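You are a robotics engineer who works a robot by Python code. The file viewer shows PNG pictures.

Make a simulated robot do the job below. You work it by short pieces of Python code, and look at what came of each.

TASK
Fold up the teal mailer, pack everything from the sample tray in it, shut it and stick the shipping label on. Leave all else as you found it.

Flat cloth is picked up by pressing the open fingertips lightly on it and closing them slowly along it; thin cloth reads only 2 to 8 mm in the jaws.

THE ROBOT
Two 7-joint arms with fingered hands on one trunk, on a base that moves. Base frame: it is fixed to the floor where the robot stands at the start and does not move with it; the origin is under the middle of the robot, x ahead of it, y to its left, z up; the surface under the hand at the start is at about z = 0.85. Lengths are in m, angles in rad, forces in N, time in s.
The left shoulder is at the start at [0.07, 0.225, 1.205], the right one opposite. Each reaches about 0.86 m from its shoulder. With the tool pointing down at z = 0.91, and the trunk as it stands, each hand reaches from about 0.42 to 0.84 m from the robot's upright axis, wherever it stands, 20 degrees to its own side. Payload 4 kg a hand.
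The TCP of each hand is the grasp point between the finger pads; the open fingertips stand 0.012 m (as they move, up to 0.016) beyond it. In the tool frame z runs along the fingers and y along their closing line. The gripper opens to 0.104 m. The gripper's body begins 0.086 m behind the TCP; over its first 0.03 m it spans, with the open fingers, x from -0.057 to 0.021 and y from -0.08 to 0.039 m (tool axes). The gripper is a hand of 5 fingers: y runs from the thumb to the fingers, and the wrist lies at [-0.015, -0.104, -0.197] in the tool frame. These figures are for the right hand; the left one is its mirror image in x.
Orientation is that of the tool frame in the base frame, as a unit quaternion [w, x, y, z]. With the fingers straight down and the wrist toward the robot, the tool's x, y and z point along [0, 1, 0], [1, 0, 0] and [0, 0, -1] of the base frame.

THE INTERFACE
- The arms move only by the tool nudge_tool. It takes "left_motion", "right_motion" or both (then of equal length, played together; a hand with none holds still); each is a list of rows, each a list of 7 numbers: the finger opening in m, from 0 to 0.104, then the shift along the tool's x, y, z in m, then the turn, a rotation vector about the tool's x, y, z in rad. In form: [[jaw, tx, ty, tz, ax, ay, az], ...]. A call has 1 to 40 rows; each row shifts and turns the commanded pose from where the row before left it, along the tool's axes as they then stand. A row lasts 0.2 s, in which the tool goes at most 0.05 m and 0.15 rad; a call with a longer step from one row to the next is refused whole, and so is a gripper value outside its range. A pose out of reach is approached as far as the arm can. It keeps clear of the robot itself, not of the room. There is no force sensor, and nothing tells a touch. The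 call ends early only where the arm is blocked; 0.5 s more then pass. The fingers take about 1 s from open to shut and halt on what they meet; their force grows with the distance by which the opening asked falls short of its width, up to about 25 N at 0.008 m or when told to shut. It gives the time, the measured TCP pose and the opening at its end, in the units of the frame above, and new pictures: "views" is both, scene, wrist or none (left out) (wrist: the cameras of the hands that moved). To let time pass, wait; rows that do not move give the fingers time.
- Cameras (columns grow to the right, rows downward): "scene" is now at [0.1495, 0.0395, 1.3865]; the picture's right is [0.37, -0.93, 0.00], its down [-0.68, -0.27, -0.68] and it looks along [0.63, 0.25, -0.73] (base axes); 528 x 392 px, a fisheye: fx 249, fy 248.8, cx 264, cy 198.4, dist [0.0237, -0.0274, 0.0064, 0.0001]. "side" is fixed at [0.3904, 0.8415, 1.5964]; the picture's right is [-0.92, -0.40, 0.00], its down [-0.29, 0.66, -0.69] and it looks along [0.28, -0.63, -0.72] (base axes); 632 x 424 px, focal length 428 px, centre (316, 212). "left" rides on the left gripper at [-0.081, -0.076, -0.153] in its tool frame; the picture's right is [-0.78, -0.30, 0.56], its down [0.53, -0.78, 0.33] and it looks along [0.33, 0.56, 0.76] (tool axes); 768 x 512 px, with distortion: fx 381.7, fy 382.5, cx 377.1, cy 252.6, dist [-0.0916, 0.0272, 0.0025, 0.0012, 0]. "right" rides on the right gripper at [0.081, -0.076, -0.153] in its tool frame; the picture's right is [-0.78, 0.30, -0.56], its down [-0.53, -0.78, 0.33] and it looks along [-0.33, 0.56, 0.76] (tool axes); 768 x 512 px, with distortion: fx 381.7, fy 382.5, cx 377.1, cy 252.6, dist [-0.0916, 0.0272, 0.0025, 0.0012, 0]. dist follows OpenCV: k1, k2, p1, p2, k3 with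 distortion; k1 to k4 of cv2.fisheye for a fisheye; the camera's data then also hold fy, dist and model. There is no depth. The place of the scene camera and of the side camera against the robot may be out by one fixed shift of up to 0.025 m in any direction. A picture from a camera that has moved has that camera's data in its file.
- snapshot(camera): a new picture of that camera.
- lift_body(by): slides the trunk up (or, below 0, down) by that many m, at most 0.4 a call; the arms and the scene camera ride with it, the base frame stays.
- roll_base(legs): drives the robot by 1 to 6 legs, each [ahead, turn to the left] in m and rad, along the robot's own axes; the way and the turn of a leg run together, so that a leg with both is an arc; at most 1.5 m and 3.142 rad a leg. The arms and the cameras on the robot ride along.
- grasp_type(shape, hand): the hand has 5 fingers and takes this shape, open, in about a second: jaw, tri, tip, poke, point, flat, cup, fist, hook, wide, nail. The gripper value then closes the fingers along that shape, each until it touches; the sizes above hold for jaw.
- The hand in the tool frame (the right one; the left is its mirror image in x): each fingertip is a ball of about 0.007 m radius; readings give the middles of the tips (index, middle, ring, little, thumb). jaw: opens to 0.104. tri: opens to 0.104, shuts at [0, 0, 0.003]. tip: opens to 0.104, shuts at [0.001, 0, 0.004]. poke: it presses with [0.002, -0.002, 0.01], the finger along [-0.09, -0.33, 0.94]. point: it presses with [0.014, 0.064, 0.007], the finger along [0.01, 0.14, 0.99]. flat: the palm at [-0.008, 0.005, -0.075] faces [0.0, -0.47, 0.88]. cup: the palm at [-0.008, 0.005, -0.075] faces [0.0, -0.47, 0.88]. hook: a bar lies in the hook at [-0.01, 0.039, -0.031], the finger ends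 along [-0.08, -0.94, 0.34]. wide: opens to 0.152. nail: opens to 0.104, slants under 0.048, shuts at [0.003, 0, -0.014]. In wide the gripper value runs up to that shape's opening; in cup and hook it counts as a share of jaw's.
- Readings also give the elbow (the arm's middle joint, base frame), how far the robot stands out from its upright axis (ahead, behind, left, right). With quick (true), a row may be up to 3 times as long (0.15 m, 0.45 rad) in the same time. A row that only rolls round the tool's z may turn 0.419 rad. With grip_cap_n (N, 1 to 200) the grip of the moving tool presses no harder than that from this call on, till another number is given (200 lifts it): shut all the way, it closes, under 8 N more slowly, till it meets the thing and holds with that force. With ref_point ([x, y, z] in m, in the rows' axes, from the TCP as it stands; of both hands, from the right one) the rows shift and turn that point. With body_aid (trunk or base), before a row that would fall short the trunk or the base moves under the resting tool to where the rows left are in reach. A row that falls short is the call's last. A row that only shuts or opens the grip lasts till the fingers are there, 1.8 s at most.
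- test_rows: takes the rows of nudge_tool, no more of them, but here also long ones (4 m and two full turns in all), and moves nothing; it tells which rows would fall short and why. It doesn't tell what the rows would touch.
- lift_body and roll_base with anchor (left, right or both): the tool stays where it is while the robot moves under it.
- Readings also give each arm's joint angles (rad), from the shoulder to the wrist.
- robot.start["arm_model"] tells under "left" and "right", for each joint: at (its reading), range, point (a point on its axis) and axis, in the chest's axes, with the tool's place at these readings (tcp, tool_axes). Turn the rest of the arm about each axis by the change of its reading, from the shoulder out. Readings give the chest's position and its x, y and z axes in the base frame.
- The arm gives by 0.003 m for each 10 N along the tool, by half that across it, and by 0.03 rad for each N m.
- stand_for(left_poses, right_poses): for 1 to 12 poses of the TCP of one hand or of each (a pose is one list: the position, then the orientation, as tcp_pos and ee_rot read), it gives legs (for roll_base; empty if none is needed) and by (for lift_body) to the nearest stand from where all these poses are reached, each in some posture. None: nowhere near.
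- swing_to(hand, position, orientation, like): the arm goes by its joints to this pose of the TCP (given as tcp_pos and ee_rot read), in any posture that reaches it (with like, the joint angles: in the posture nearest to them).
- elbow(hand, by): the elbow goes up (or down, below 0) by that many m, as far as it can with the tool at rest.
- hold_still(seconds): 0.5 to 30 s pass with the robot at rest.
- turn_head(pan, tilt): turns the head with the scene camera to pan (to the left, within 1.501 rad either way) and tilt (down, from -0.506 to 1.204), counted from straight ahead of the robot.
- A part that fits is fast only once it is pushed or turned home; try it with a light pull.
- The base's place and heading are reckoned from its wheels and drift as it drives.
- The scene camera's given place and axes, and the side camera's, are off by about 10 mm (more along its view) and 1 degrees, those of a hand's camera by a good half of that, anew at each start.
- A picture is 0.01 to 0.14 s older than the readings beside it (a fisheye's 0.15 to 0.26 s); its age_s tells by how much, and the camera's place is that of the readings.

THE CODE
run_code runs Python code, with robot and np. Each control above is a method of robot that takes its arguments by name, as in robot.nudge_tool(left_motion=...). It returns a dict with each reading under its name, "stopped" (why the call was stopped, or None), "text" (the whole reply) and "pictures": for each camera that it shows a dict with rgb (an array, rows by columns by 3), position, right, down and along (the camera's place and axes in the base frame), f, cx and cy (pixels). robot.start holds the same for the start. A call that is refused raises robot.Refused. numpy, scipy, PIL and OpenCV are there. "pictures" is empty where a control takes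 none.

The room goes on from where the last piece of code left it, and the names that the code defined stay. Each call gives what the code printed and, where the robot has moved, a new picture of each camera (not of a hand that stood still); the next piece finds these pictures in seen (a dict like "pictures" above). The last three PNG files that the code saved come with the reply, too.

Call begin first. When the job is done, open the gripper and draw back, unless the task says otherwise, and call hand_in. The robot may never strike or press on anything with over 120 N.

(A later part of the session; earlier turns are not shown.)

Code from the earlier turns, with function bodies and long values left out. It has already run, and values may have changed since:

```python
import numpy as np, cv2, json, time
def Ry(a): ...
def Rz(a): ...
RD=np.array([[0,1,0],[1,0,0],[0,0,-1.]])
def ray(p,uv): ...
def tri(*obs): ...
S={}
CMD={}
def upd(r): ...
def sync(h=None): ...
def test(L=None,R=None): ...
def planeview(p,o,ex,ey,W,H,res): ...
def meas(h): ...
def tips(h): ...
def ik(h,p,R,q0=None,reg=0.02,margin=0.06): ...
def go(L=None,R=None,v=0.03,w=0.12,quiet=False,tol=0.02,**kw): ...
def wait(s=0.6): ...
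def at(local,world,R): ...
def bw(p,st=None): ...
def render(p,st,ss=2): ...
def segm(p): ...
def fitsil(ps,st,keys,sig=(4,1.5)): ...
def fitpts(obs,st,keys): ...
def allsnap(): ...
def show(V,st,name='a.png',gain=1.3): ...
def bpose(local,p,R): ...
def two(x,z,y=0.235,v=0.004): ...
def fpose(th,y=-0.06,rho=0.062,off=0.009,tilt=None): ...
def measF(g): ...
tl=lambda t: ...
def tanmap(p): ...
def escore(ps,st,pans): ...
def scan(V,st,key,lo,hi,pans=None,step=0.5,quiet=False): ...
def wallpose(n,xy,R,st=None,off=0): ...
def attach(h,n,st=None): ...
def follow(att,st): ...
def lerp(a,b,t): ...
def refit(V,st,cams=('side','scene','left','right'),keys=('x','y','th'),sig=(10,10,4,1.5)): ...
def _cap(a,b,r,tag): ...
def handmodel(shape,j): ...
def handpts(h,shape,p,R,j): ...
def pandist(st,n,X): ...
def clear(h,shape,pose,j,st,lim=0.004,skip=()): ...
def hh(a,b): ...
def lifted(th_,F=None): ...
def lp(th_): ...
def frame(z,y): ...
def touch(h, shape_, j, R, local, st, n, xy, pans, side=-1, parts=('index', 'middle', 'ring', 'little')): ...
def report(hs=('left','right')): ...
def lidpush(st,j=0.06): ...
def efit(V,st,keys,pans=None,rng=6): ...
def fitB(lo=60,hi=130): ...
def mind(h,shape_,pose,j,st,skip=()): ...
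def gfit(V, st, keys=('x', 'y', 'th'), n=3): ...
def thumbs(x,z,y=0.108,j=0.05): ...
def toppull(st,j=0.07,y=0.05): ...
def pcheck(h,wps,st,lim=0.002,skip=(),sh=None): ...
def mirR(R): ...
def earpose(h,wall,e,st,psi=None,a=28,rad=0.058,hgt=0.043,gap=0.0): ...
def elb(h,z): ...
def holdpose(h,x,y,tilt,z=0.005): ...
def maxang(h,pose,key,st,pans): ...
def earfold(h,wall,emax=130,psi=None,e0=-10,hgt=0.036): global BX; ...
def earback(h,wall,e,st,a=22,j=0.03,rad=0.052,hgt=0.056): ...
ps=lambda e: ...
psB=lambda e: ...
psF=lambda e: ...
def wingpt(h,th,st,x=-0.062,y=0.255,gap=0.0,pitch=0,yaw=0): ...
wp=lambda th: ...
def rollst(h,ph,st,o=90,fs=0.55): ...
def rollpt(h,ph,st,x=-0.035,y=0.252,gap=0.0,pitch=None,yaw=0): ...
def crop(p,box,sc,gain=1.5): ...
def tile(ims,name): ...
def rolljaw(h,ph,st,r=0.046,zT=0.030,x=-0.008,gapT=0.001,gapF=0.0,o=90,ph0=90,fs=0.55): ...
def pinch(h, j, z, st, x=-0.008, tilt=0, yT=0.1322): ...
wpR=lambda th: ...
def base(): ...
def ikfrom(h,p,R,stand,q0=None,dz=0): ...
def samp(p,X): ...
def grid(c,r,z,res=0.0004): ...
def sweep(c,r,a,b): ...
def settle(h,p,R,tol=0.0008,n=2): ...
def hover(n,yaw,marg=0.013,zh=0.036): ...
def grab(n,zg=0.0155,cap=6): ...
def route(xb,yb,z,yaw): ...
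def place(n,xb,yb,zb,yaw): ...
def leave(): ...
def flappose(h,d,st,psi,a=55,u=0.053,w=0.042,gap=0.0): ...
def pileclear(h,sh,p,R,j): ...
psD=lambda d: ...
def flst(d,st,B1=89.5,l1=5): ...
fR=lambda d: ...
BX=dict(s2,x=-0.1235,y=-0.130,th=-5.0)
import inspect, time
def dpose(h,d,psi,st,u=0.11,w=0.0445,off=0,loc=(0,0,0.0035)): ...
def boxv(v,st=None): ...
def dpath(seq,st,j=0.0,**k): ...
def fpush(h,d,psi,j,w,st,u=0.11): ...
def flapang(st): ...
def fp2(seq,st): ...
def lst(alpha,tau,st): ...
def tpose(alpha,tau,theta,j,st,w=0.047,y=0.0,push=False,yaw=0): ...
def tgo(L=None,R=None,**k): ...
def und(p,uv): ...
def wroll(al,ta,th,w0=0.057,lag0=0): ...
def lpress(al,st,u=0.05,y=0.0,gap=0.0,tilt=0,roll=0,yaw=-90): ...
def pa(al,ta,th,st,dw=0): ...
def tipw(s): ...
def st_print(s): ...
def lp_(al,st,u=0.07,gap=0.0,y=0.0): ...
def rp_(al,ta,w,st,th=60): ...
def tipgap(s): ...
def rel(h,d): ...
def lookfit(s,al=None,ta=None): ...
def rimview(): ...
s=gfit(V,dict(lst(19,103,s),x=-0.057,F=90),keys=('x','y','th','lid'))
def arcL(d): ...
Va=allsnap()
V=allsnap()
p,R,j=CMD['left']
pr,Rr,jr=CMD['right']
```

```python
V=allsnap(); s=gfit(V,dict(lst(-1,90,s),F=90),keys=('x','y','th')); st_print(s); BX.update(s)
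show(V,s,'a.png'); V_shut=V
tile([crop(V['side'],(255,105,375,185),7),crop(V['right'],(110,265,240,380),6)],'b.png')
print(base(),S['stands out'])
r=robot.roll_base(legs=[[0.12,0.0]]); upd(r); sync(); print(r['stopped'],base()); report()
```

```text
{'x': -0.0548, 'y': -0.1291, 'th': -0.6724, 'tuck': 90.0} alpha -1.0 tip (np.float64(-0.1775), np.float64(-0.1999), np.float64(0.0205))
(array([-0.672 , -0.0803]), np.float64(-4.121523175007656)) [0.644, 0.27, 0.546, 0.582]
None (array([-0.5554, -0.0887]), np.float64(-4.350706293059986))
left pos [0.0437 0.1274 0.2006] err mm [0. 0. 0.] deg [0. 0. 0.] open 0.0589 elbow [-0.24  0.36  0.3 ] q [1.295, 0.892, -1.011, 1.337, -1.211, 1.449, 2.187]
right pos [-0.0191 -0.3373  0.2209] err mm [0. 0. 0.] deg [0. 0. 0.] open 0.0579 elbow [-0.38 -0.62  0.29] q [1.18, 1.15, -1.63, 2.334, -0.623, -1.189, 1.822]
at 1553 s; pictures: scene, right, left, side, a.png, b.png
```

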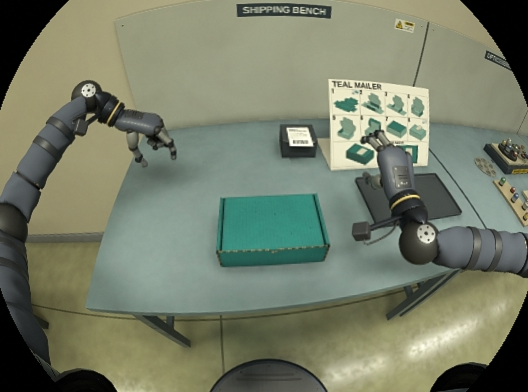

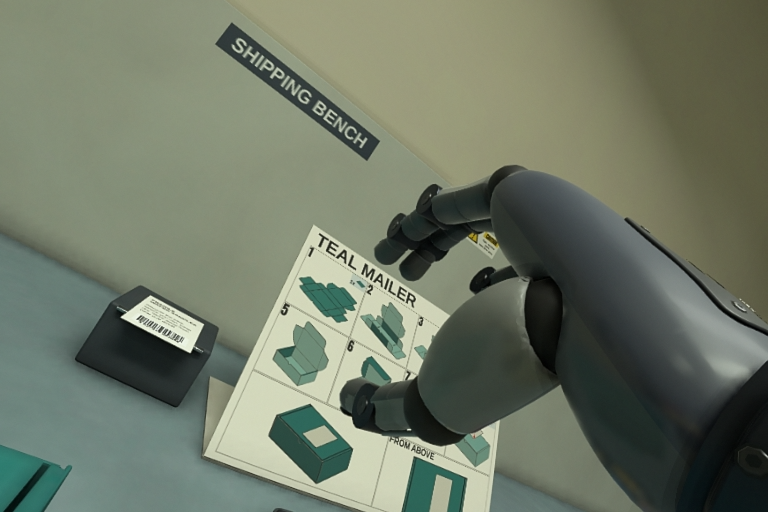

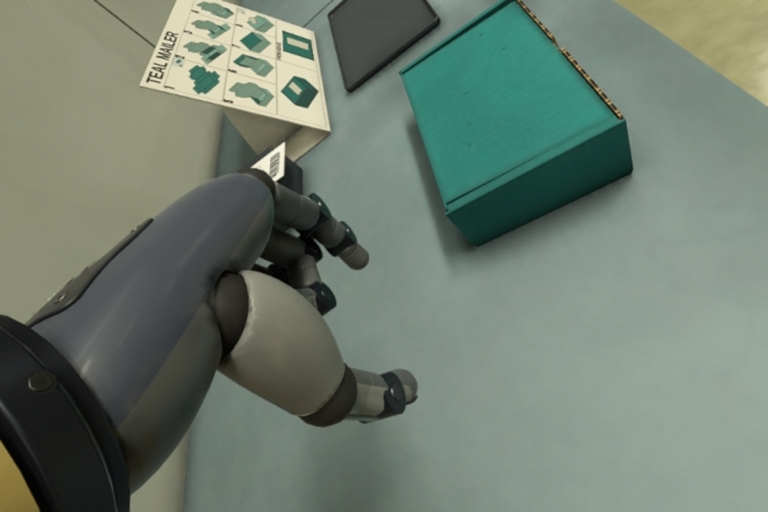

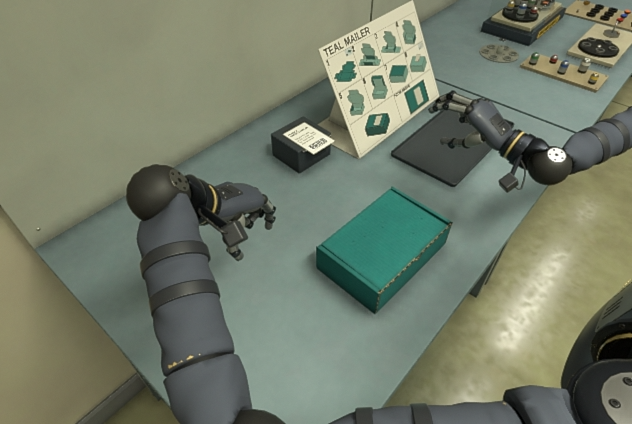

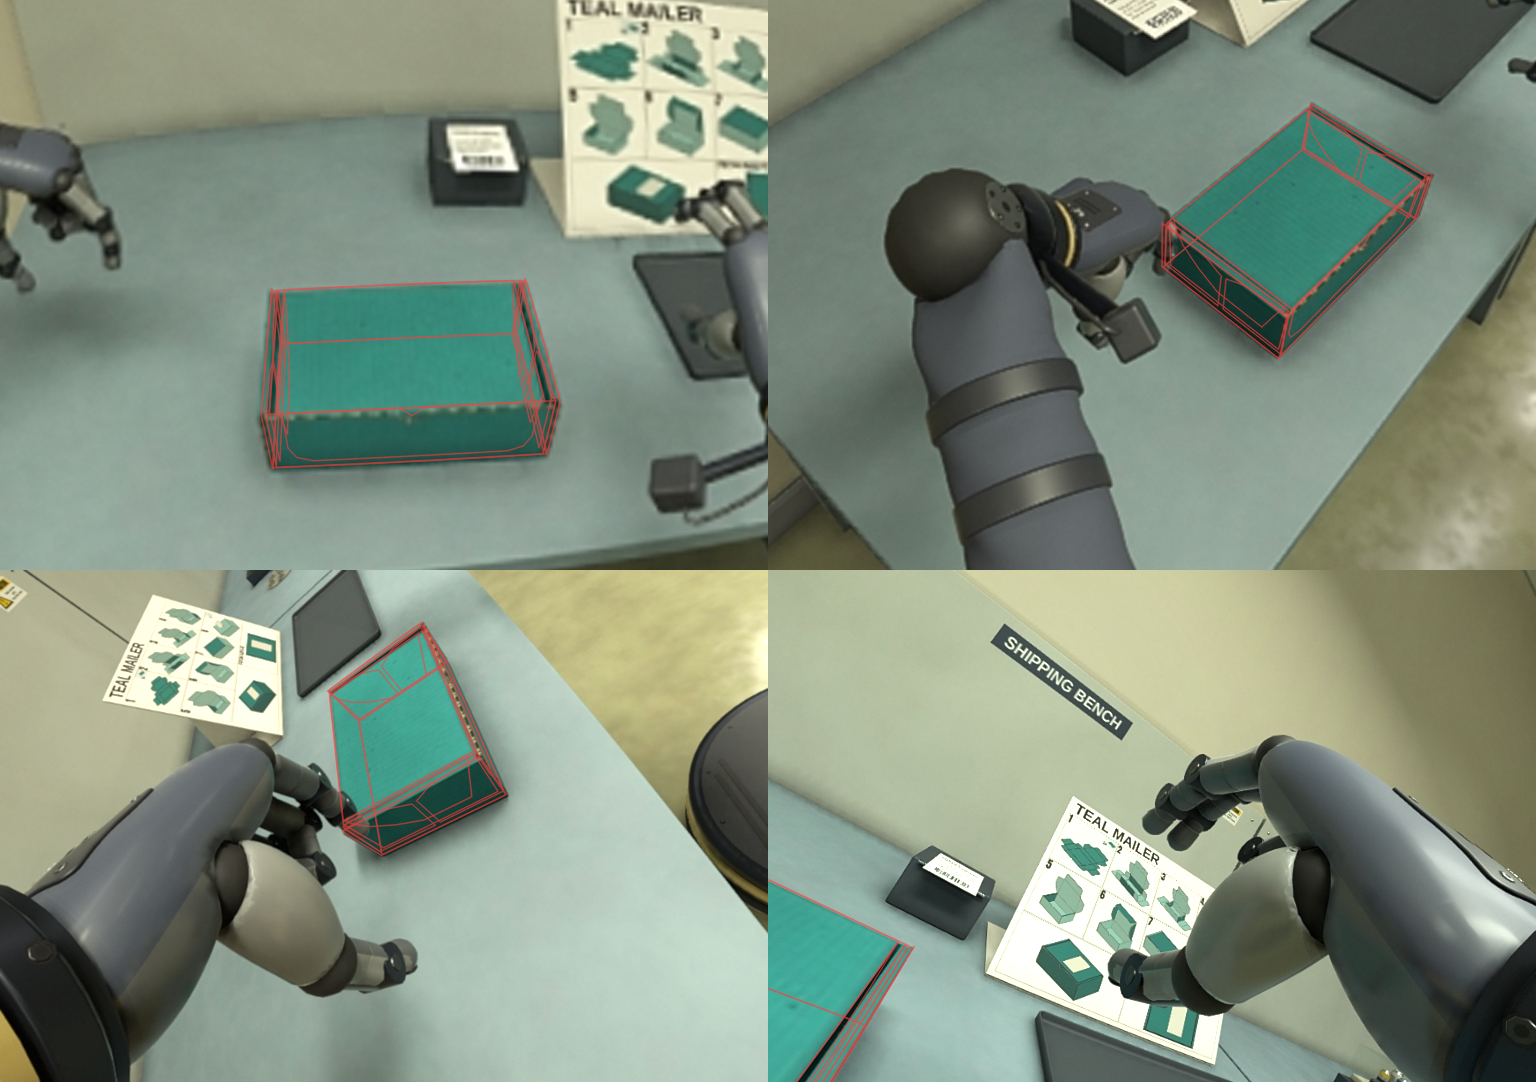

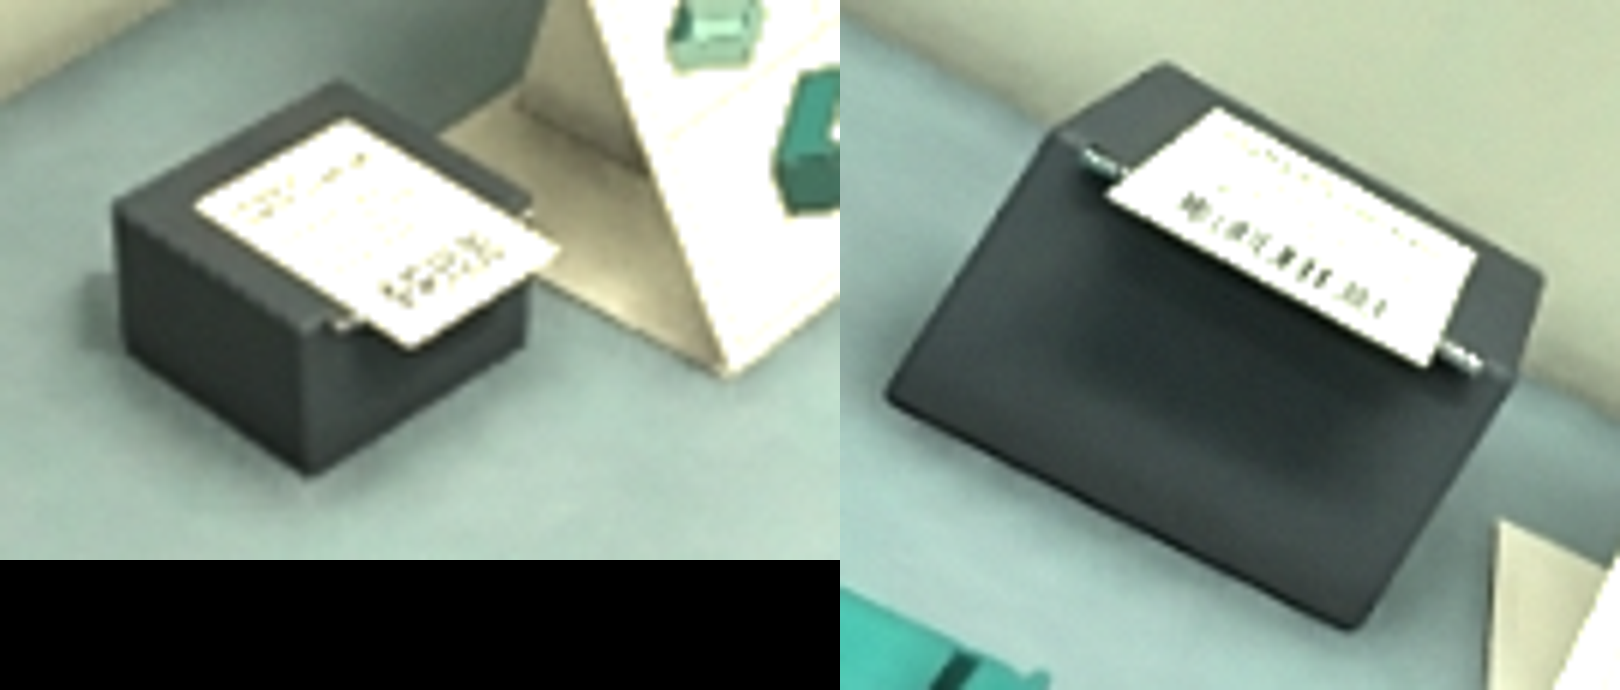

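```python
LV=[]
V=allsnap(); LV.append(V)
for pos,th,yaw in [((0.08,-0.33,0.16),45,0),((0.17,-0.27,0.17),35,0),((0.19,-0.26,0.105),52,0)]:
    R=Rz(yaw)@Ry(-th)@RD
    if not tgo(R=[(np.array(pos),R,0.06)]): break
    wait(0.6); LV.append(allsnap())
from PIL import Image
tile([Image.fromarray(v['right']['rgb']) for v in LV[1:3]],'a.png'); tile([Image.fromarray(LV[-1]['right']['rgb']),crop(LV[-1]['side'],(255,105,375,185),6,1.0)],'b.png')
```

```text
right pos [ 0.0788 -0.3311  0.1605] err mm [-1.2 -1.1  0.5] deg [-0.  -0.  -0.1] open 0.0579 elbow [-0.32 -0.58  0.29] q [1.26, 0.932, -1.606, 1.955, -0.243, -0.967, 1.705]
right pos [ 0.172  -0.272   0.1706] err mm [ 2.  -2.   0.6] deg [ 0.1 -0.2 -0. ] open 0.0579 elbow [-0.24 -0.51  0.32] q [1.447, 0.609, -1.639, 1.564, 0.19, -0.881, 1.496]
right pos [ 0.1891 -0.2615  0.1063] err mm [-0.9 -1.5  1.3] deg [-0.  -0.1  0.1] open 0.0581 elbow [-0.24 -0.49  0.23] q [1.155, 0.52, -1.58, 1.389, -0.539, -0.869, 1.915]
at 1560 s; pictures: scene, right, side, a.png, b.png
```

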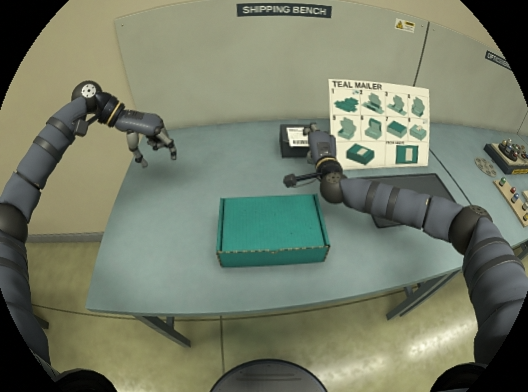

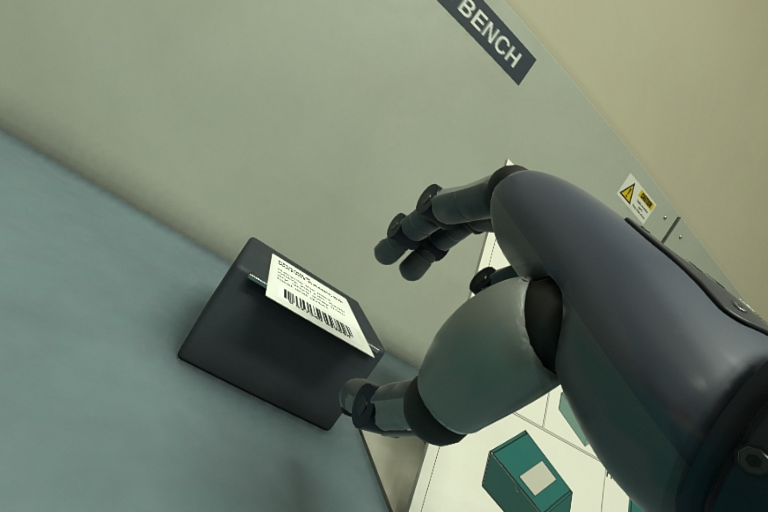

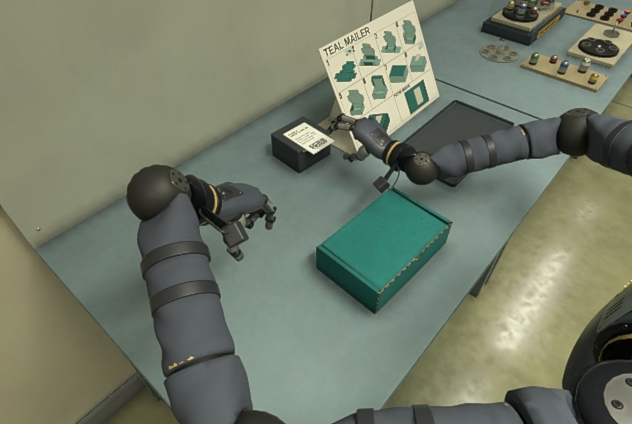

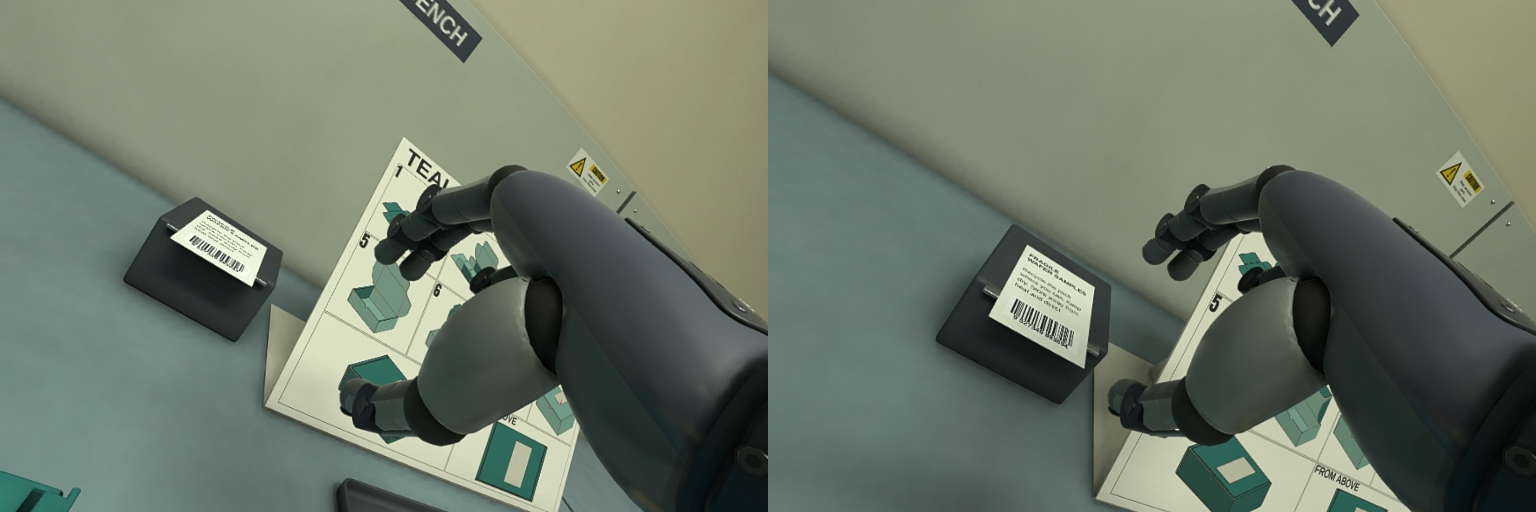

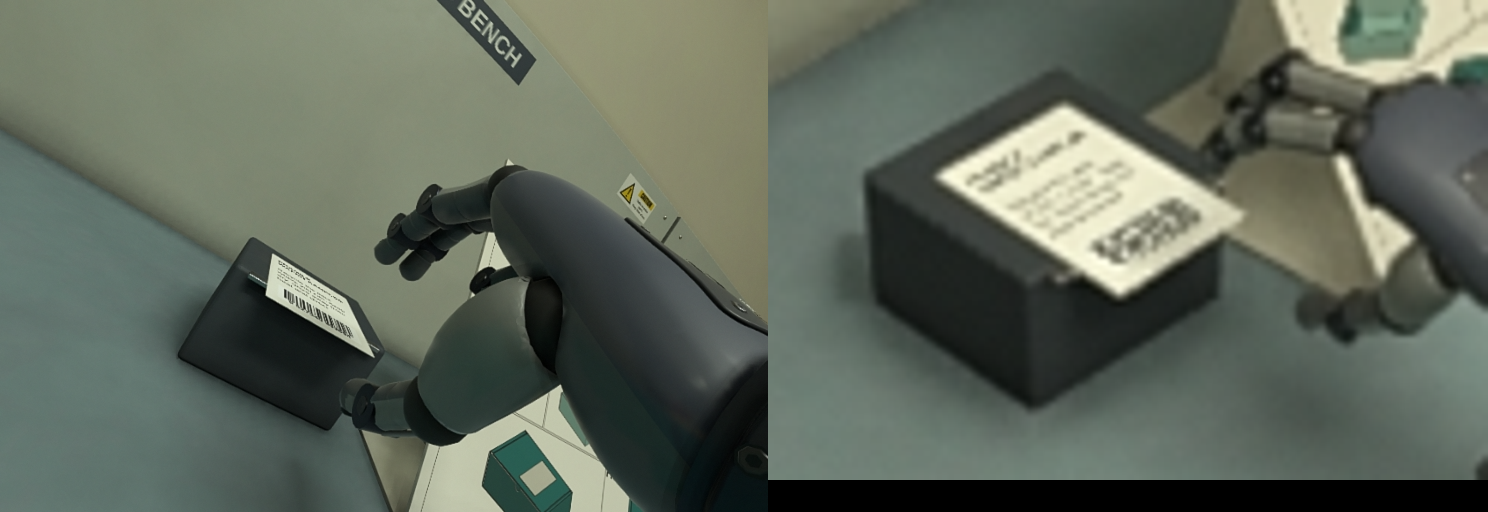

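```python
import cv2
def labelquad(p,seed,thr=120,win=None):
    g=p['rgb'].astype(float).min(2)
    m=(g>thr).astype(np.uint8); m=cv2.morphologyEx(m,cv2.MORPH_OPEN,np.ones((2,2),np.uint8))
    n,lab=cv2.connectedComponents(m)
    x,y=int(seed[0]),int(seed[1]); ids=lab[y-8:y+9,x-8:x+9].ravel(); ids=ids[ids>0]; k=np.bincount(ids).argmax()
    cnt=max(cv2.findContours((lab==k).astype(np.uint8),cv2.RETR_EXTERNAL,cv2.CHAIN_APPROX_NONE)[0],key=cv2.contourArea)
    hull=cv2.convexHull(cnt)
    for e in np.linspace(0.01,0.1,30):
        ap=cv2.approxPolyDP(hull,e*cv2.arcLength(hull,True),True)
        if len(ap)==4: break
    return ap[:,0,:].astype(float)
for v,seed in [(LV[0],(165,322)),(LV[1],(220,248)),(LV[2],(272,305)),(LV[3],(318,305))]:
    print(labelquad(v['right'],seed).tolist())
print(labelquad(LV[0]['side'],(308,138),150).tolist(), labelquad(LV[0]['scene'],(300,136),150).tolist())
tile([crop(LV[1]['right'],(110,185,300,350),3.2,1.6),crop(LV[2]['right'],(155,215,350,415),3,1.6),crop(LV[3]['right'],(170,225,395,440),2.8,1.6)],'a.png')
```

```text
[[122.0, 317.0], [153.0, 297.0], [204.0, 326.0], [190.0, 353.0]]
[[172.0, 237.0], [209.0, 211.0], [267.0, 250.0], [253.0, 286.0]]
[[260.0, 246.0], [327.0, 288.0], [316.0, 368.0], [222.0, 317.0]]
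[[273.0, 255.0], [347.0, 301.0], [374.0, 357.0], [267.0, 296.0]]
[[285.0, 134.0], [306.0, 124.0], [334.0, 142.0], [314.0, 154.0]] [[308.0, 129.0], [313.0, 146.0], [291.0, 146.0], [288.0, 129.0]]
at 1560 s; pictures: a.png
```

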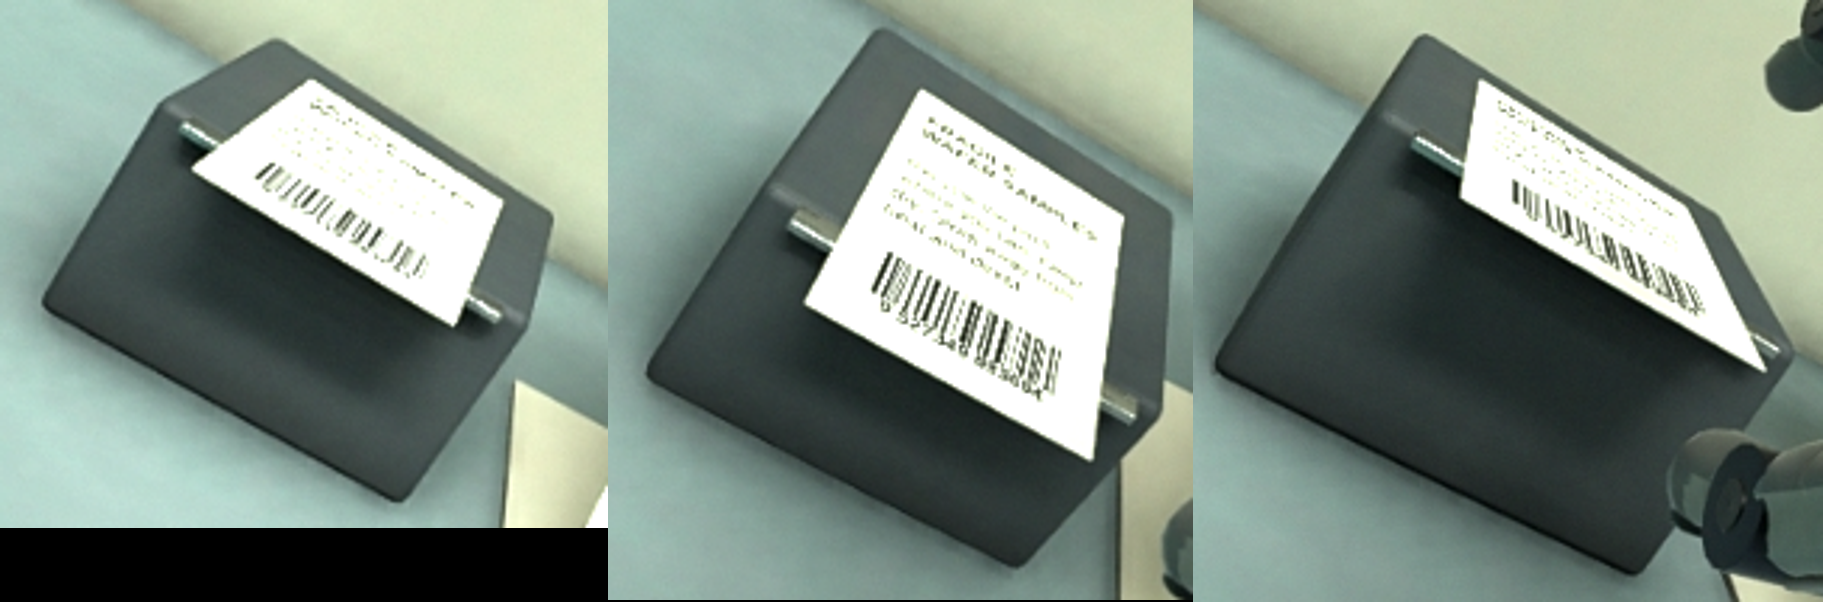

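```python
R0_,R1_,R2_,R3_=[v['right'] for v in LV]; Sd=LV[0]['side']
def c1(x,y): return (110+x/3.2-0.5,185+y/3.2-0.5)
def c2(x,y): return (155+(x-608)/3-0.5,215+y/3-0.5)
def c3(x,y): return (170+(x-1193)/2.8-0.5,225+y/2.8-0.5)
obs={'NL':[(R1_,c1(191,169)),(R2_,c2(803,302)),(R3_,c3(1461,197)),(Sd,(314,154.5))],
     'NR':[(R1_,c1(455,327)),(R2_,c2(1092,462)),(R3_,c3(1767,373)),(Sd,(334.5,141))],
     'FL':[(R1_,c1(309,79)),(R2_,c2(920,89)),(R3_,c3(1479,79)),(Sd,(282.5,134))],
     'FR':[(R1_,c1(503,203)),(R2_,c2(1124,216)),(R3_,c3(1689,209)),(Sd,(304.5,121.5))],
     'barL':[(R1_,c1(181,126)),(R2_,c2(791,222)),(R3_,c3(1413,141))],
     'footL':[(R1_,c1(43,303)),(R2_,c2(647,375)),(R3_,c3(1215,368))],
     'footR':[(R1_,c1(402,502)),(R2_,c2(1018,568)),(R3_,c3(1636,576))]}
LB={}
for k,o in obs.items():
    a=tri(*o); b=tri(*o[:3]); LB[k]=a[0]; print(k,np.round(a[0],4),a[1],'| hand only',np.round(b[0],4),b[1])
print('len',np.linalg.norm(LB['FL']-LB['NL']),np.linalg.norm(LB['FR']-LB['NR']),'wid',np.linalg.norm(LB['NL']-LB['NR']),np.linalg.norm(LB['FL']-LB['FR']))
d=(LB['FL']+LB['FR']-LB['NL']-LB['NR'])/2; print('yaw',np.degrees(np.arctan2(d[1],d[0])),'pitch',np.degrees(np.arcsin(d[2]/np.linalg.norm(d))))
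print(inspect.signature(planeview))
tile([crop(LV[1]['right'],(455,405,585,512),7,1.4),crop(LV[0]['right'],(365,420,495,512),7,1.4)],'a.png')
```

```text
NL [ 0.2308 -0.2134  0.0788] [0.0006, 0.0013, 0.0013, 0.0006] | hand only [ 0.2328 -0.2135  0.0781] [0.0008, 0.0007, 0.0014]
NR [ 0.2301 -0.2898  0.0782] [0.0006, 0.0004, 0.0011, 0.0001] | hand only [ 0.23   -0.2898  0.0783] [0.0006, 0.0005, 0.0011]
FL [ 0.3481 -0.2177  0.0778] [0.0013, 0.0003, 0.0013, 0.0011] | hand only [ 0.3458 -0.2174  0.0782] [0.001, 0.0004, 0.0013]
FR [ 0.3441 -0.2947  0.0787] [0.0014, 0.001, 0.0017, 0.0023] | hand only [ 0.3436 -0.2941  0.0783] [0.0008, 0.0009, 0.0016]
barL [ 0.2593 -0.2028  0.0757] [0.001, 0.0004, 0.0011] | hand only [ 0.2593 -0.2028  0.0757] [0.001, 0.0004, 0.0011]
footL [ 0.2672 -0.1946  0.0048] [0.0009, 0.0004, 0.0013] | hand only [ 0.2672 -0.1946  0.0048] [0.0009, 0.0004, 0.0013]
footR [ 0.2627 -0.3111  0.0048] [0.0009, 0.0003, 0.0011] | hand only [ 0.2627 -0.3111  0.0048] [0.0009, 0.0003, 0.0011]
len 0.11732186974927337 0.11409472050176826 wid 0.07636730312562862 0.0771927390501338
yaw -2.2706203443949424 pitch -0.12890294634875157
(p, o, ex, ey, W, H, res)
at 1560 s; pictures: a.png
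```

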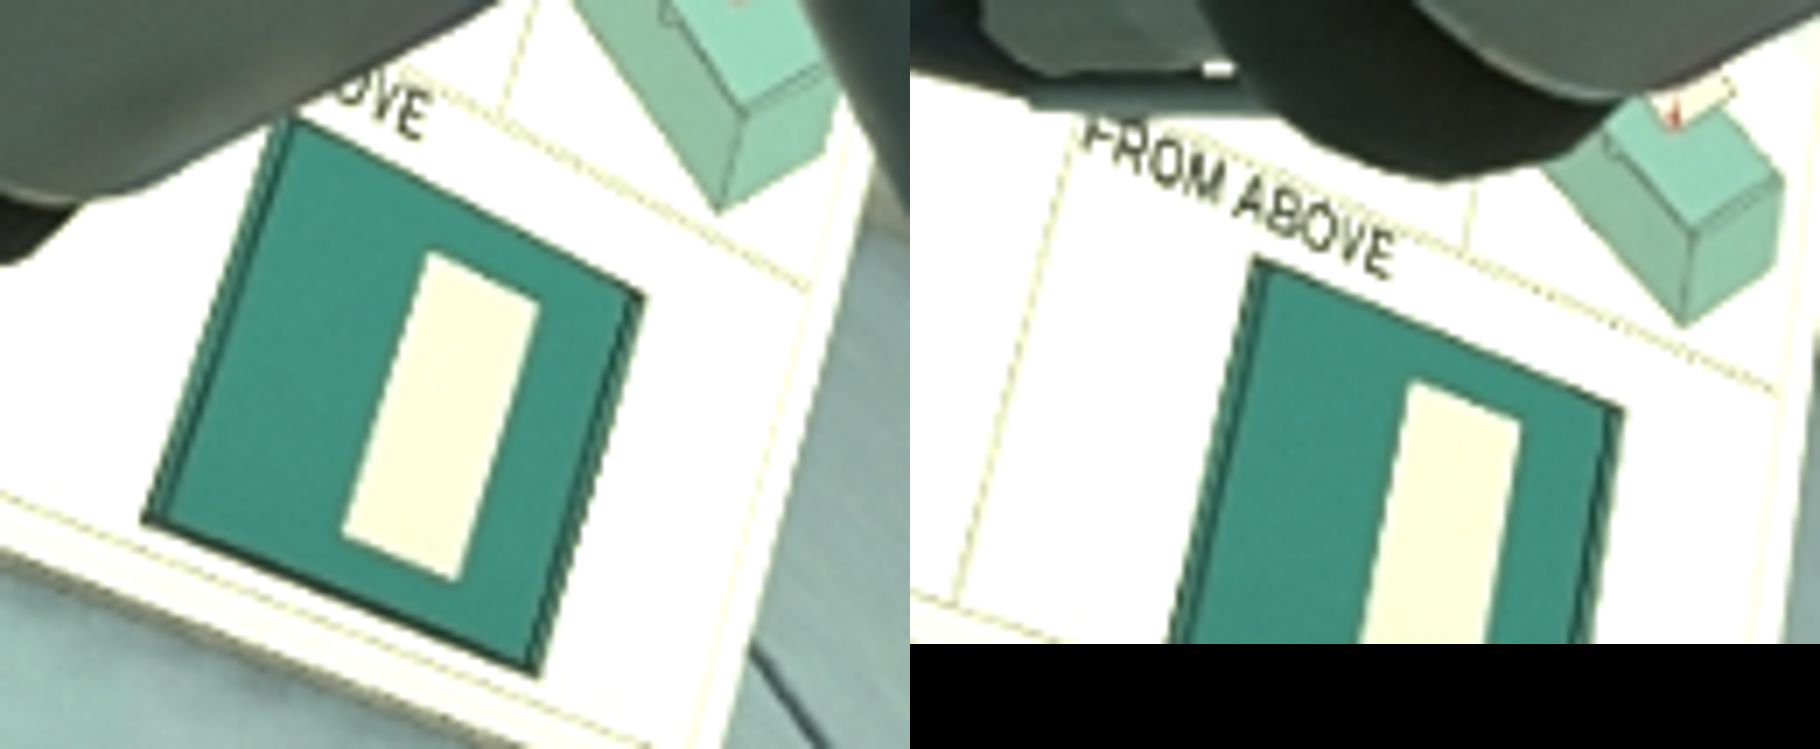

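```python
def norm_(p,uv):
    d=ray(p,uv); d=d if np.ndim(d)==1 else np.array(d)[-1]
    return np.array([d@np.array(p['right']),d@np.array(p['down'])])/(d@np.array(p['along']))
def cc(x,y): return (455+x/7-0.5,405+y/7-0.5)
print(ray(R1_,(500,450)))
bx=np.array([norm_(R1_,cc(*q)) for q in [(279,106),(647,296),(538,680),(140,520)]],np.float32)
lb=np.array([norm_(R1_,cc(*q)) for q in [(429,250),(541,302),(459,583),(341,535)]],np.float32)
Hm=cv2.getPerspectiveTransform(bx,np.array([(0.0815,0.1247),(0.0815,-0.1247),(-0.0815,-0.1247),(-0.0815,0.1247)],np.float32))
q=cv2.perspectiveTransform(lb[None],Hm)[0]; print(np.round(q,4),q.mean(0))
```

```text
[[ 0.591  -0.7443 -0.3111]]
[[ 0.0574  0.0172]
 [ 0.0588 -0.0586]
 [-0.058  -0.0594]
 [-0.0584  0.0166]] [-0.0001 -0.0211]
at 1560 s; pictures: none, as the robot has not moved
```

```python
s=gfit(LV[0],BX,keys=('x','y','th')); print({k:round(s[k],4) for k in ('x','y','th')}); BX.update(s)
NC=np.array([0.2314,-0.2517,0.078]); LYAW=-2.2
def lpose(near,yawL,tilt,yaw,j,d=0.014,dz=0.0):
    Rw=Rz(yawL); R=Rw@Ry(tilt)@Rz(yaw)@Ry(-90)@RD
    return (at((0,0,0.0035),np.array(near)+Rw@np.array([d,0,dz]),R),R,j)
def boxd(X,r,c,hs,yaw):
    q=np.abs((X-c)@Rz(yaw))-hs; return np.linalg.norm(np.maximum(q,0),axis=1)+np.minimum(q.max(1),0)-r
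def envclear(h,sh,p,R,j):
    X,r,t=handpts(h,sh,p,R,j); o={}
    for n,dd in [('bench',X[:,2]-r),('mailer',boxd(X,r,np.array([BX['x'],BX['y'],0.039]),np.array([0.082,0.125,0.039]),BX['th'])),
                 ('disp',boxd(X,r,np.array([0.312,-0.2545,0.039]),np.array([0.050,0.06,0.039]),LYAW)),
                 ('card',np.hypot(np.maximum(X[:,1]+0.355,0),np.maximum((0.172+0.6*X[:,2]-X[:,0])*0.857,0))-r)]:
        i=np.argmin(dd); o[n]='%s %.0f'%(t[i],dd[i]*1000)
    return o
q=S['right_joint angles']
for tilt,yaw in [(45,0),(38,0),(30,20),(25,25),(20,25),(25,30),(20,30)]:
    p,R,j=lpose(NC,LYAW,tilt,yaw,0.03); qq,e1,e2=ik('right',p,R,q)
    tg=np.array([BX['x'],BX['y'],0])+Rz(BX['th'])@np.array([-0.057,-0.021,0.093])
    p2,R2,_=lpose(tg,BX['th'],tilt,yaw,0.0); q2,f1,f2=ik('right',p2,R2,qq)
    print(tilt,yaw,envclear('right','tri',p,R,j),np.round(qq,2),round(e1,4),round(e2,2)); print('    place',envclear('right','tri',p2,R2,0.0),np.round(q2,2),round(f1,4),round(f2,2))
```

```text
{'x': -0.0547, 'y': -0.1292, 'th': -0.8674}
45 0 {'bench': 'thumbtip 55', 'mailer': 'wrist 21', 'disp': 'middletip 8', 'card': 'little 56'} [ 1.2   0.33 -1.58  1.05 -0.36 -0.72  1.85] 0.0 0.0
    place {'bench': 'thumbtip 81', 'mailer': 'thumbtip 3', 'disp': 'middletip 353', 'card': 'middletip 332'} [ 0.89  0.48 -1.71  2.25 -0.62 -1.75  1.55] 0.0 0.01
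38 0 {'bench': 'thumbtip 53', 'mailer': 'wrist -5', 'disp': 'middletip 10', 'card': 'little 59'} [ 1.15  0.32 -1.58  1.02 -0.61 -0.76  2.03] 0.0 0.0
    place {'bench': 'thumb 79', 'mailer': 'thumb 1', 'disp': 'middletip 353', 'card': 'middletip 332'} [ 0.8   0.48 -1.71  2.2  -0.83 -1.7   1.55] 0.0 0.01
30 20 {'bench': 'wrist 33', 'mailer': 'camera 6', 'disp': 'middletip 10', 'card': 'little 39'} [ 1.11  0.36 -1.6   0.85 -1.38 -0.62  2.94] 0.0002 0.11
    place {'bench': 'wrist 48', 'mailer': 'thumb -4', 'disp': 'middletip 351', 'card': 'middletip 330'} [ 0.78  0.7  -1.75  2.17 -1.11 -1.3   1.97] 0.0 0.01
25 25 {'bench': 'wrist 11', 'mailer': 'camera -5', 'disp': 'middletip 11', 'card': 'little 35'} [ 1.01  0.36 -1.42  0.87 -1.56 -0.6   2.94] 0.0094 5.03
    place {'bench': 'wrist 26', 'mailer': 'thumb -7', 'disp': 'middletip 350', 'card': 'middletip 330'} [ 0.59  0.75 -1.55  2.1  -1.33 -1.1   2.09] 0.0 0.01
20 25 {'bench': 'wrist -7', 'mailer': 'camera -6', 'disp': 'middletip 12', 'card': 'little 35'} [ 1.02  0.34 -1.47  0.84 -1.57 -0.71  2.94] 0.0126 6.54
    place {'bench': 'wrist 8', 'mailer': 'thumb -10', 'disp': 'middletip 351', 'card': 'middletip 331'} [ 0.59  0.73 -1.59  2.04 -1.45 -1.14  2.15] 0.0 0.01
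25 30 {'bench': 'wrist 7', 'mailer': 'camera -6', 'disp': 'middletip 10', 'card': 'little 29'} [ 1.01  0.38 -1.39  0.92 -1.57 -0.56  2.94] 0.0155 8.74
    place {'bench': 'wrist 22', 'mailer': 'thumb -8', 'disp': 'middletip 350', 'card': 'little 329'} [ 0.57  0.78 -1.52  2.08 -1.4  -1.    2.22] 0.0 0.01
20 30 {'bench': 'wrist -10', 'mailer': 'camera -6', 'disp': 'middletip 12', 'card': 'littletip 29'} [ 1.02  0.37 -1.46  0.89 -1.57 -0.68  2.94] 0.0187 10.21
    place {'bench': 'wrist 5', 'mailer': 'thumb -11', 'disp': 'middletip 350', 'card': 'little 329'} [ 0.6   0.77 -1.57  2.03 -1.52 -1.06  2.28] 0.0 0.01
at 1560 s; pictures: none, as the robot has not moved
```

```python
for tilt,yaw in [(36,10),(36,14),(33,14),(33,17),(38,14),(40,10)]:
    p,R,j=lpose(NC,LYAW,tilt,yaw,0.03); qq,e1,e2=ik('right',p,R,q)
    print(tilt,yaw,envclear('right','tri',p,R,j),np.round(qq,2),round(e1,4),round(e2,2))
    p,R,j=lpose(NC,LYAW,tilt,yaw,0.03,d=-0.02); print('    pre',envclear('right','tri',p,R,j))
X,r,t=handpts('right','tri',np.zeros(3),np.eye(3),0.0)
for n in ('camera','wrist','thumb','thumbtip'): 
    i=[k for k in range(len(t)) if t[k]==n]; print(n,np.round(X[i],3).tolist(),np.round(r[i],3).tolist())
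```

```text
36 10 {'bench': 'thumbtip 53', 'mailer': 'wrist 2', 'disp': 'middletip 9', 'card': 'little 48'} [ 1.13  0.37 -1.58  0.99 -0.86 -0.62  2.36] 0.0 0.01
    pre {'bench': 'thumbtip 53', 'mailer': 'wrist 1', 'disp': 'middletip 33', 'card': 'little 65'}
36 14 {'bench': 'thumbtip 53', 'mailer': 'wrist 12', 'disp': 'middletip 9', 'card': 'little 43'} [ 1.14  0.38 -1.6   0.97 -0.97 -0.57  2.52] 0.0 0.02
    pre {'bench': 'thumbtip 53', 'mailer': 'wrist 11', 'disp': 'middletip 32', 'card': 'little 60'}
33 14 {'bench': 'wrist 48', 'mailer': 'wrist 7', 'disp': 'middletip 10', 'card': 'little 44'} [ 1.15  0.37 -1.66  0.94 -1.04 -0.64  2.63] 0.0 0.02
    pre {'bench': 'wrist 48', 'mailer': 'wrist 6', 'disp': 'middletip 33', 'card': 'little 62'}
33 17 {'bench': 'wrist 46', 'mailer': 'camera 15', 'disp': 'middletip 9', 'card': 'little 41'} [ 1.17  0.37 -1.71  0.92 -1.12 -0.63  2.77] 0.0001 0.02
    pre {'bench': 'wrist 46', 'mailer': 'camera 8', 'disp': 'middletip 33', 'card': 'little 58'}
38 14 {'bench': 'thumbtip 53', 'mailer': 'wrist 16', 'disp': 'middletip 8', 'card': 'little 43'} [ 1.13  0.39 -1.55  0.99 -0.92 -0.53  2.44] 0.0 0.02
    pre {'bench': 'thumbtip 53', 'mailer': 'wrist 15', 'disp': 'middletip 31', 'card': 'little 59'}
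40 10 {'bench': 'thumbtip 54', 'mailer': 'wrist 12', 'disp': 'middletip 8', 'card': 'little 47'} [ 1.14  0.38 -1.53  1.02 -0.72 -0.56  2.21] 0.0 0.01
    pre {'bench': 'thumbtip 54', 'mailer': 'wrist 12', 'disp': 'middletip 31', 'card': 'little 63'}
camera [[0.085, -0.082, -0.162]] [0.023]
wrist [[-0.015, -0.104, -0.197]] [0.047]
thumb [[0.0, -0.036, -0.044], [0.0, -0.033, -0.038], [0.0, -0.03, -0.032], [0.0, -0.026, -0.026], [0.0, -0.023, -0.02], [0.0, -0.02, -0.014]] [0.01, 0.01, 0.01, 0.01, 0.01, 0.01]
thumbtip [[0.0, -0.02, -0.014], [0.0, -0.016, -0.008], [0.0, -0.011, -0.003], [0.0, -0.007, 0.003]] [0.008, 0.008, 0.008, 0.008]
at 1560 s; pictures: none, as the robot has not moved
```

```python
R=Rz(BX['th'])@RD
tgo(R=[(np.array([0.10,-0.30,0.17]),Ry(-30)@RD,0.104),(np.array([-0.055,-0.30,0.14]),R,0.104)]); wait(0.8)
pm,Rm=meas('right'); tl_=(tips('right')-pm)@Rm; print(np.round(tl_,4))
yawp=np.degrees(np.arctan2(tl_[0,0]-tl_[4,0],tl_[0,1]-tl_[4,1])); R=Rz(BX['th']-yawp)@RD
mid=(tl_[0]+tl_[4])/2
def pushp(yb,z): return (at(mid,np.array([BX['x'],BX['y'],0])+Rz(BX['th'])@np.array([0,yb,z]),R),R,0.104)
print(np.round((np.array([tl_[0],tl_[4]])@R.T+pushp(-0.1327,0.05)[0]-np.array([BX['x'],BX['y'],0]))@Rz(BX['th']),4))
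X,r,t=handpts('right','tri',*pushp(-0.1327,0.05)); dd=boxd(X,r,np.array([BX['x'],BX['y'],0.039]),np.array([0.082,0.1247,0.039]),BX['th'])
print({n:round(float(min(dd[k] for k in range(len(t)) if t[k]==n))*1000) for n in set(t)})
print(meas('left')[0],hh(('tip',*CMD['left']),('tri',*pushp(-0.01,0.05))))
```

```text
right pos [-0.0552 -0.3002  0.1417] err mm [-0.2 -0.2  1.7] deg [-0.2  0.1  0.3] open 0.101 elbow [-0.31 -0.59  0.36] q [1.58, 0.929, -1.642, 2.14, 0.929, -1.278, 1.26]
[[ 0.0078  0.0569  0.0032]
 [-0.0089  0.0592  0.0043]
 [-0.0244 -0.0074 -0.0558]
 [-0.036  -0.008  -0.0617]
 [ 0.0005 -0.0602  0.0022]]
[[ 0.0587 -0.1327  0.0495]
 [-0.0587 -0.1327  0.0505]]
{np.str_('littletip'): 54, np.str_('palm'): 45, np.str_('thenar'): 21, np.str_('ring'): 35, np.str_('thumbtip'): 1, np.str_('flange'): 81, np.str_('little'): 53, np.str_('middle'): 19, np.str_('indextip'): 5, np.str_('camera'): 114, np.str_('bracket'): 125, np.str_('ringtip'): 36, np.str_('index'): 3, np.str_('middletip'): 20, np.str_('wrist'): 127, np.str_('thumb'): -1}
[0.0417 0.1273 0.1995] index/camera 189
at 1564 s; pictures: scene, right, side
```

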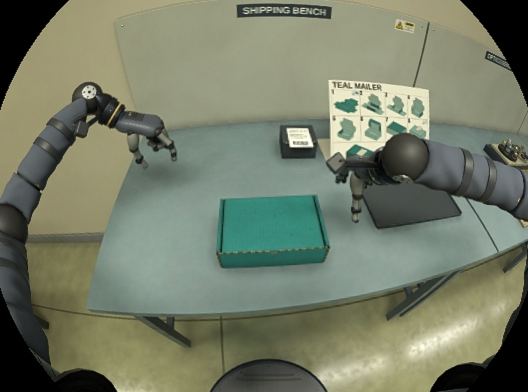

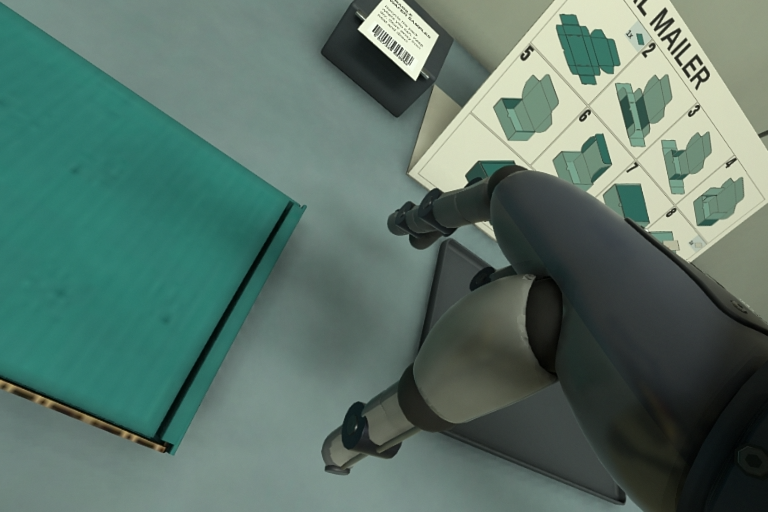

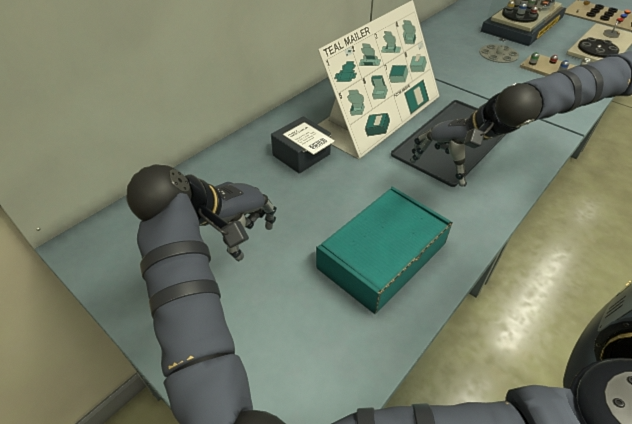

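```python
a=pushp(-0.150,0.14); b=pushp(-0.150,0.058); c=pushp(-0.1327+0.115,0.058); d_=pushp(-0.1327+0.095,0.058); e_=pushp(-0.1327+0.09,0.15)
print(test(R=[a,b,c,d_,e_])[:200])
if tgo(R=[a,b],v=0.02):
    tgo(R=[c],v=0.008); tgo(R=[d_,e_],v=0.02); wait(0.5)
    V=allsnap(); s=gfit(V,dict(BX,y=BX['y']+0.115),keys=('x','y','th')); print({k:round(s[k],4) for k in ('x','y','th')}); BX.update(s); show(V,s,'a.png')
```

```text
every row is in reach
right fingertips at the last pose, as now bent (base frame): [[0.507, 0.196, 1.001], [0.502, 0.18, 1.0], [0.435, 0.192, 1.06], [0.43, 0.183, 1.065], [0.397, 0.237, 1.002]]
right pos [-0.0569 -0.2847  0.0611] err mm [-1.3 -1.2  0.4] deg [-0.1  0.1  0.4] open 0.101 elbow [-0.29 -0.57  0.32] q [1.438, 0.843, -1.735, 2.098, 0.71, -1.253, 1.443]
right pos [-0.0545 -0.1508  0.0623] err mm [-0.8  0.4  1.6] deg [0.  0.  0.4] open 0.0985 elbow [-0.21 -0.46  0.3 ] q [1.424, 0.433, -1.707, 1.963, 0.721, -1.457, 1.632]
right pos [-0.0545 -0.1756  0.1549] err mm [-0.5  0.6  2.2] deg [-0.2 -0.   0.4] open 0.0985 elbow [-0.22 -0.49  0.35] q [1.576, 0.524, -1.588, 2.044, 0.923, -1.527, 1.536]
{'x': -0.0556, 'y': -0.0146, 'th': 0.2862}
at 1572 s; pictures: scene, right, side, a.png
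```

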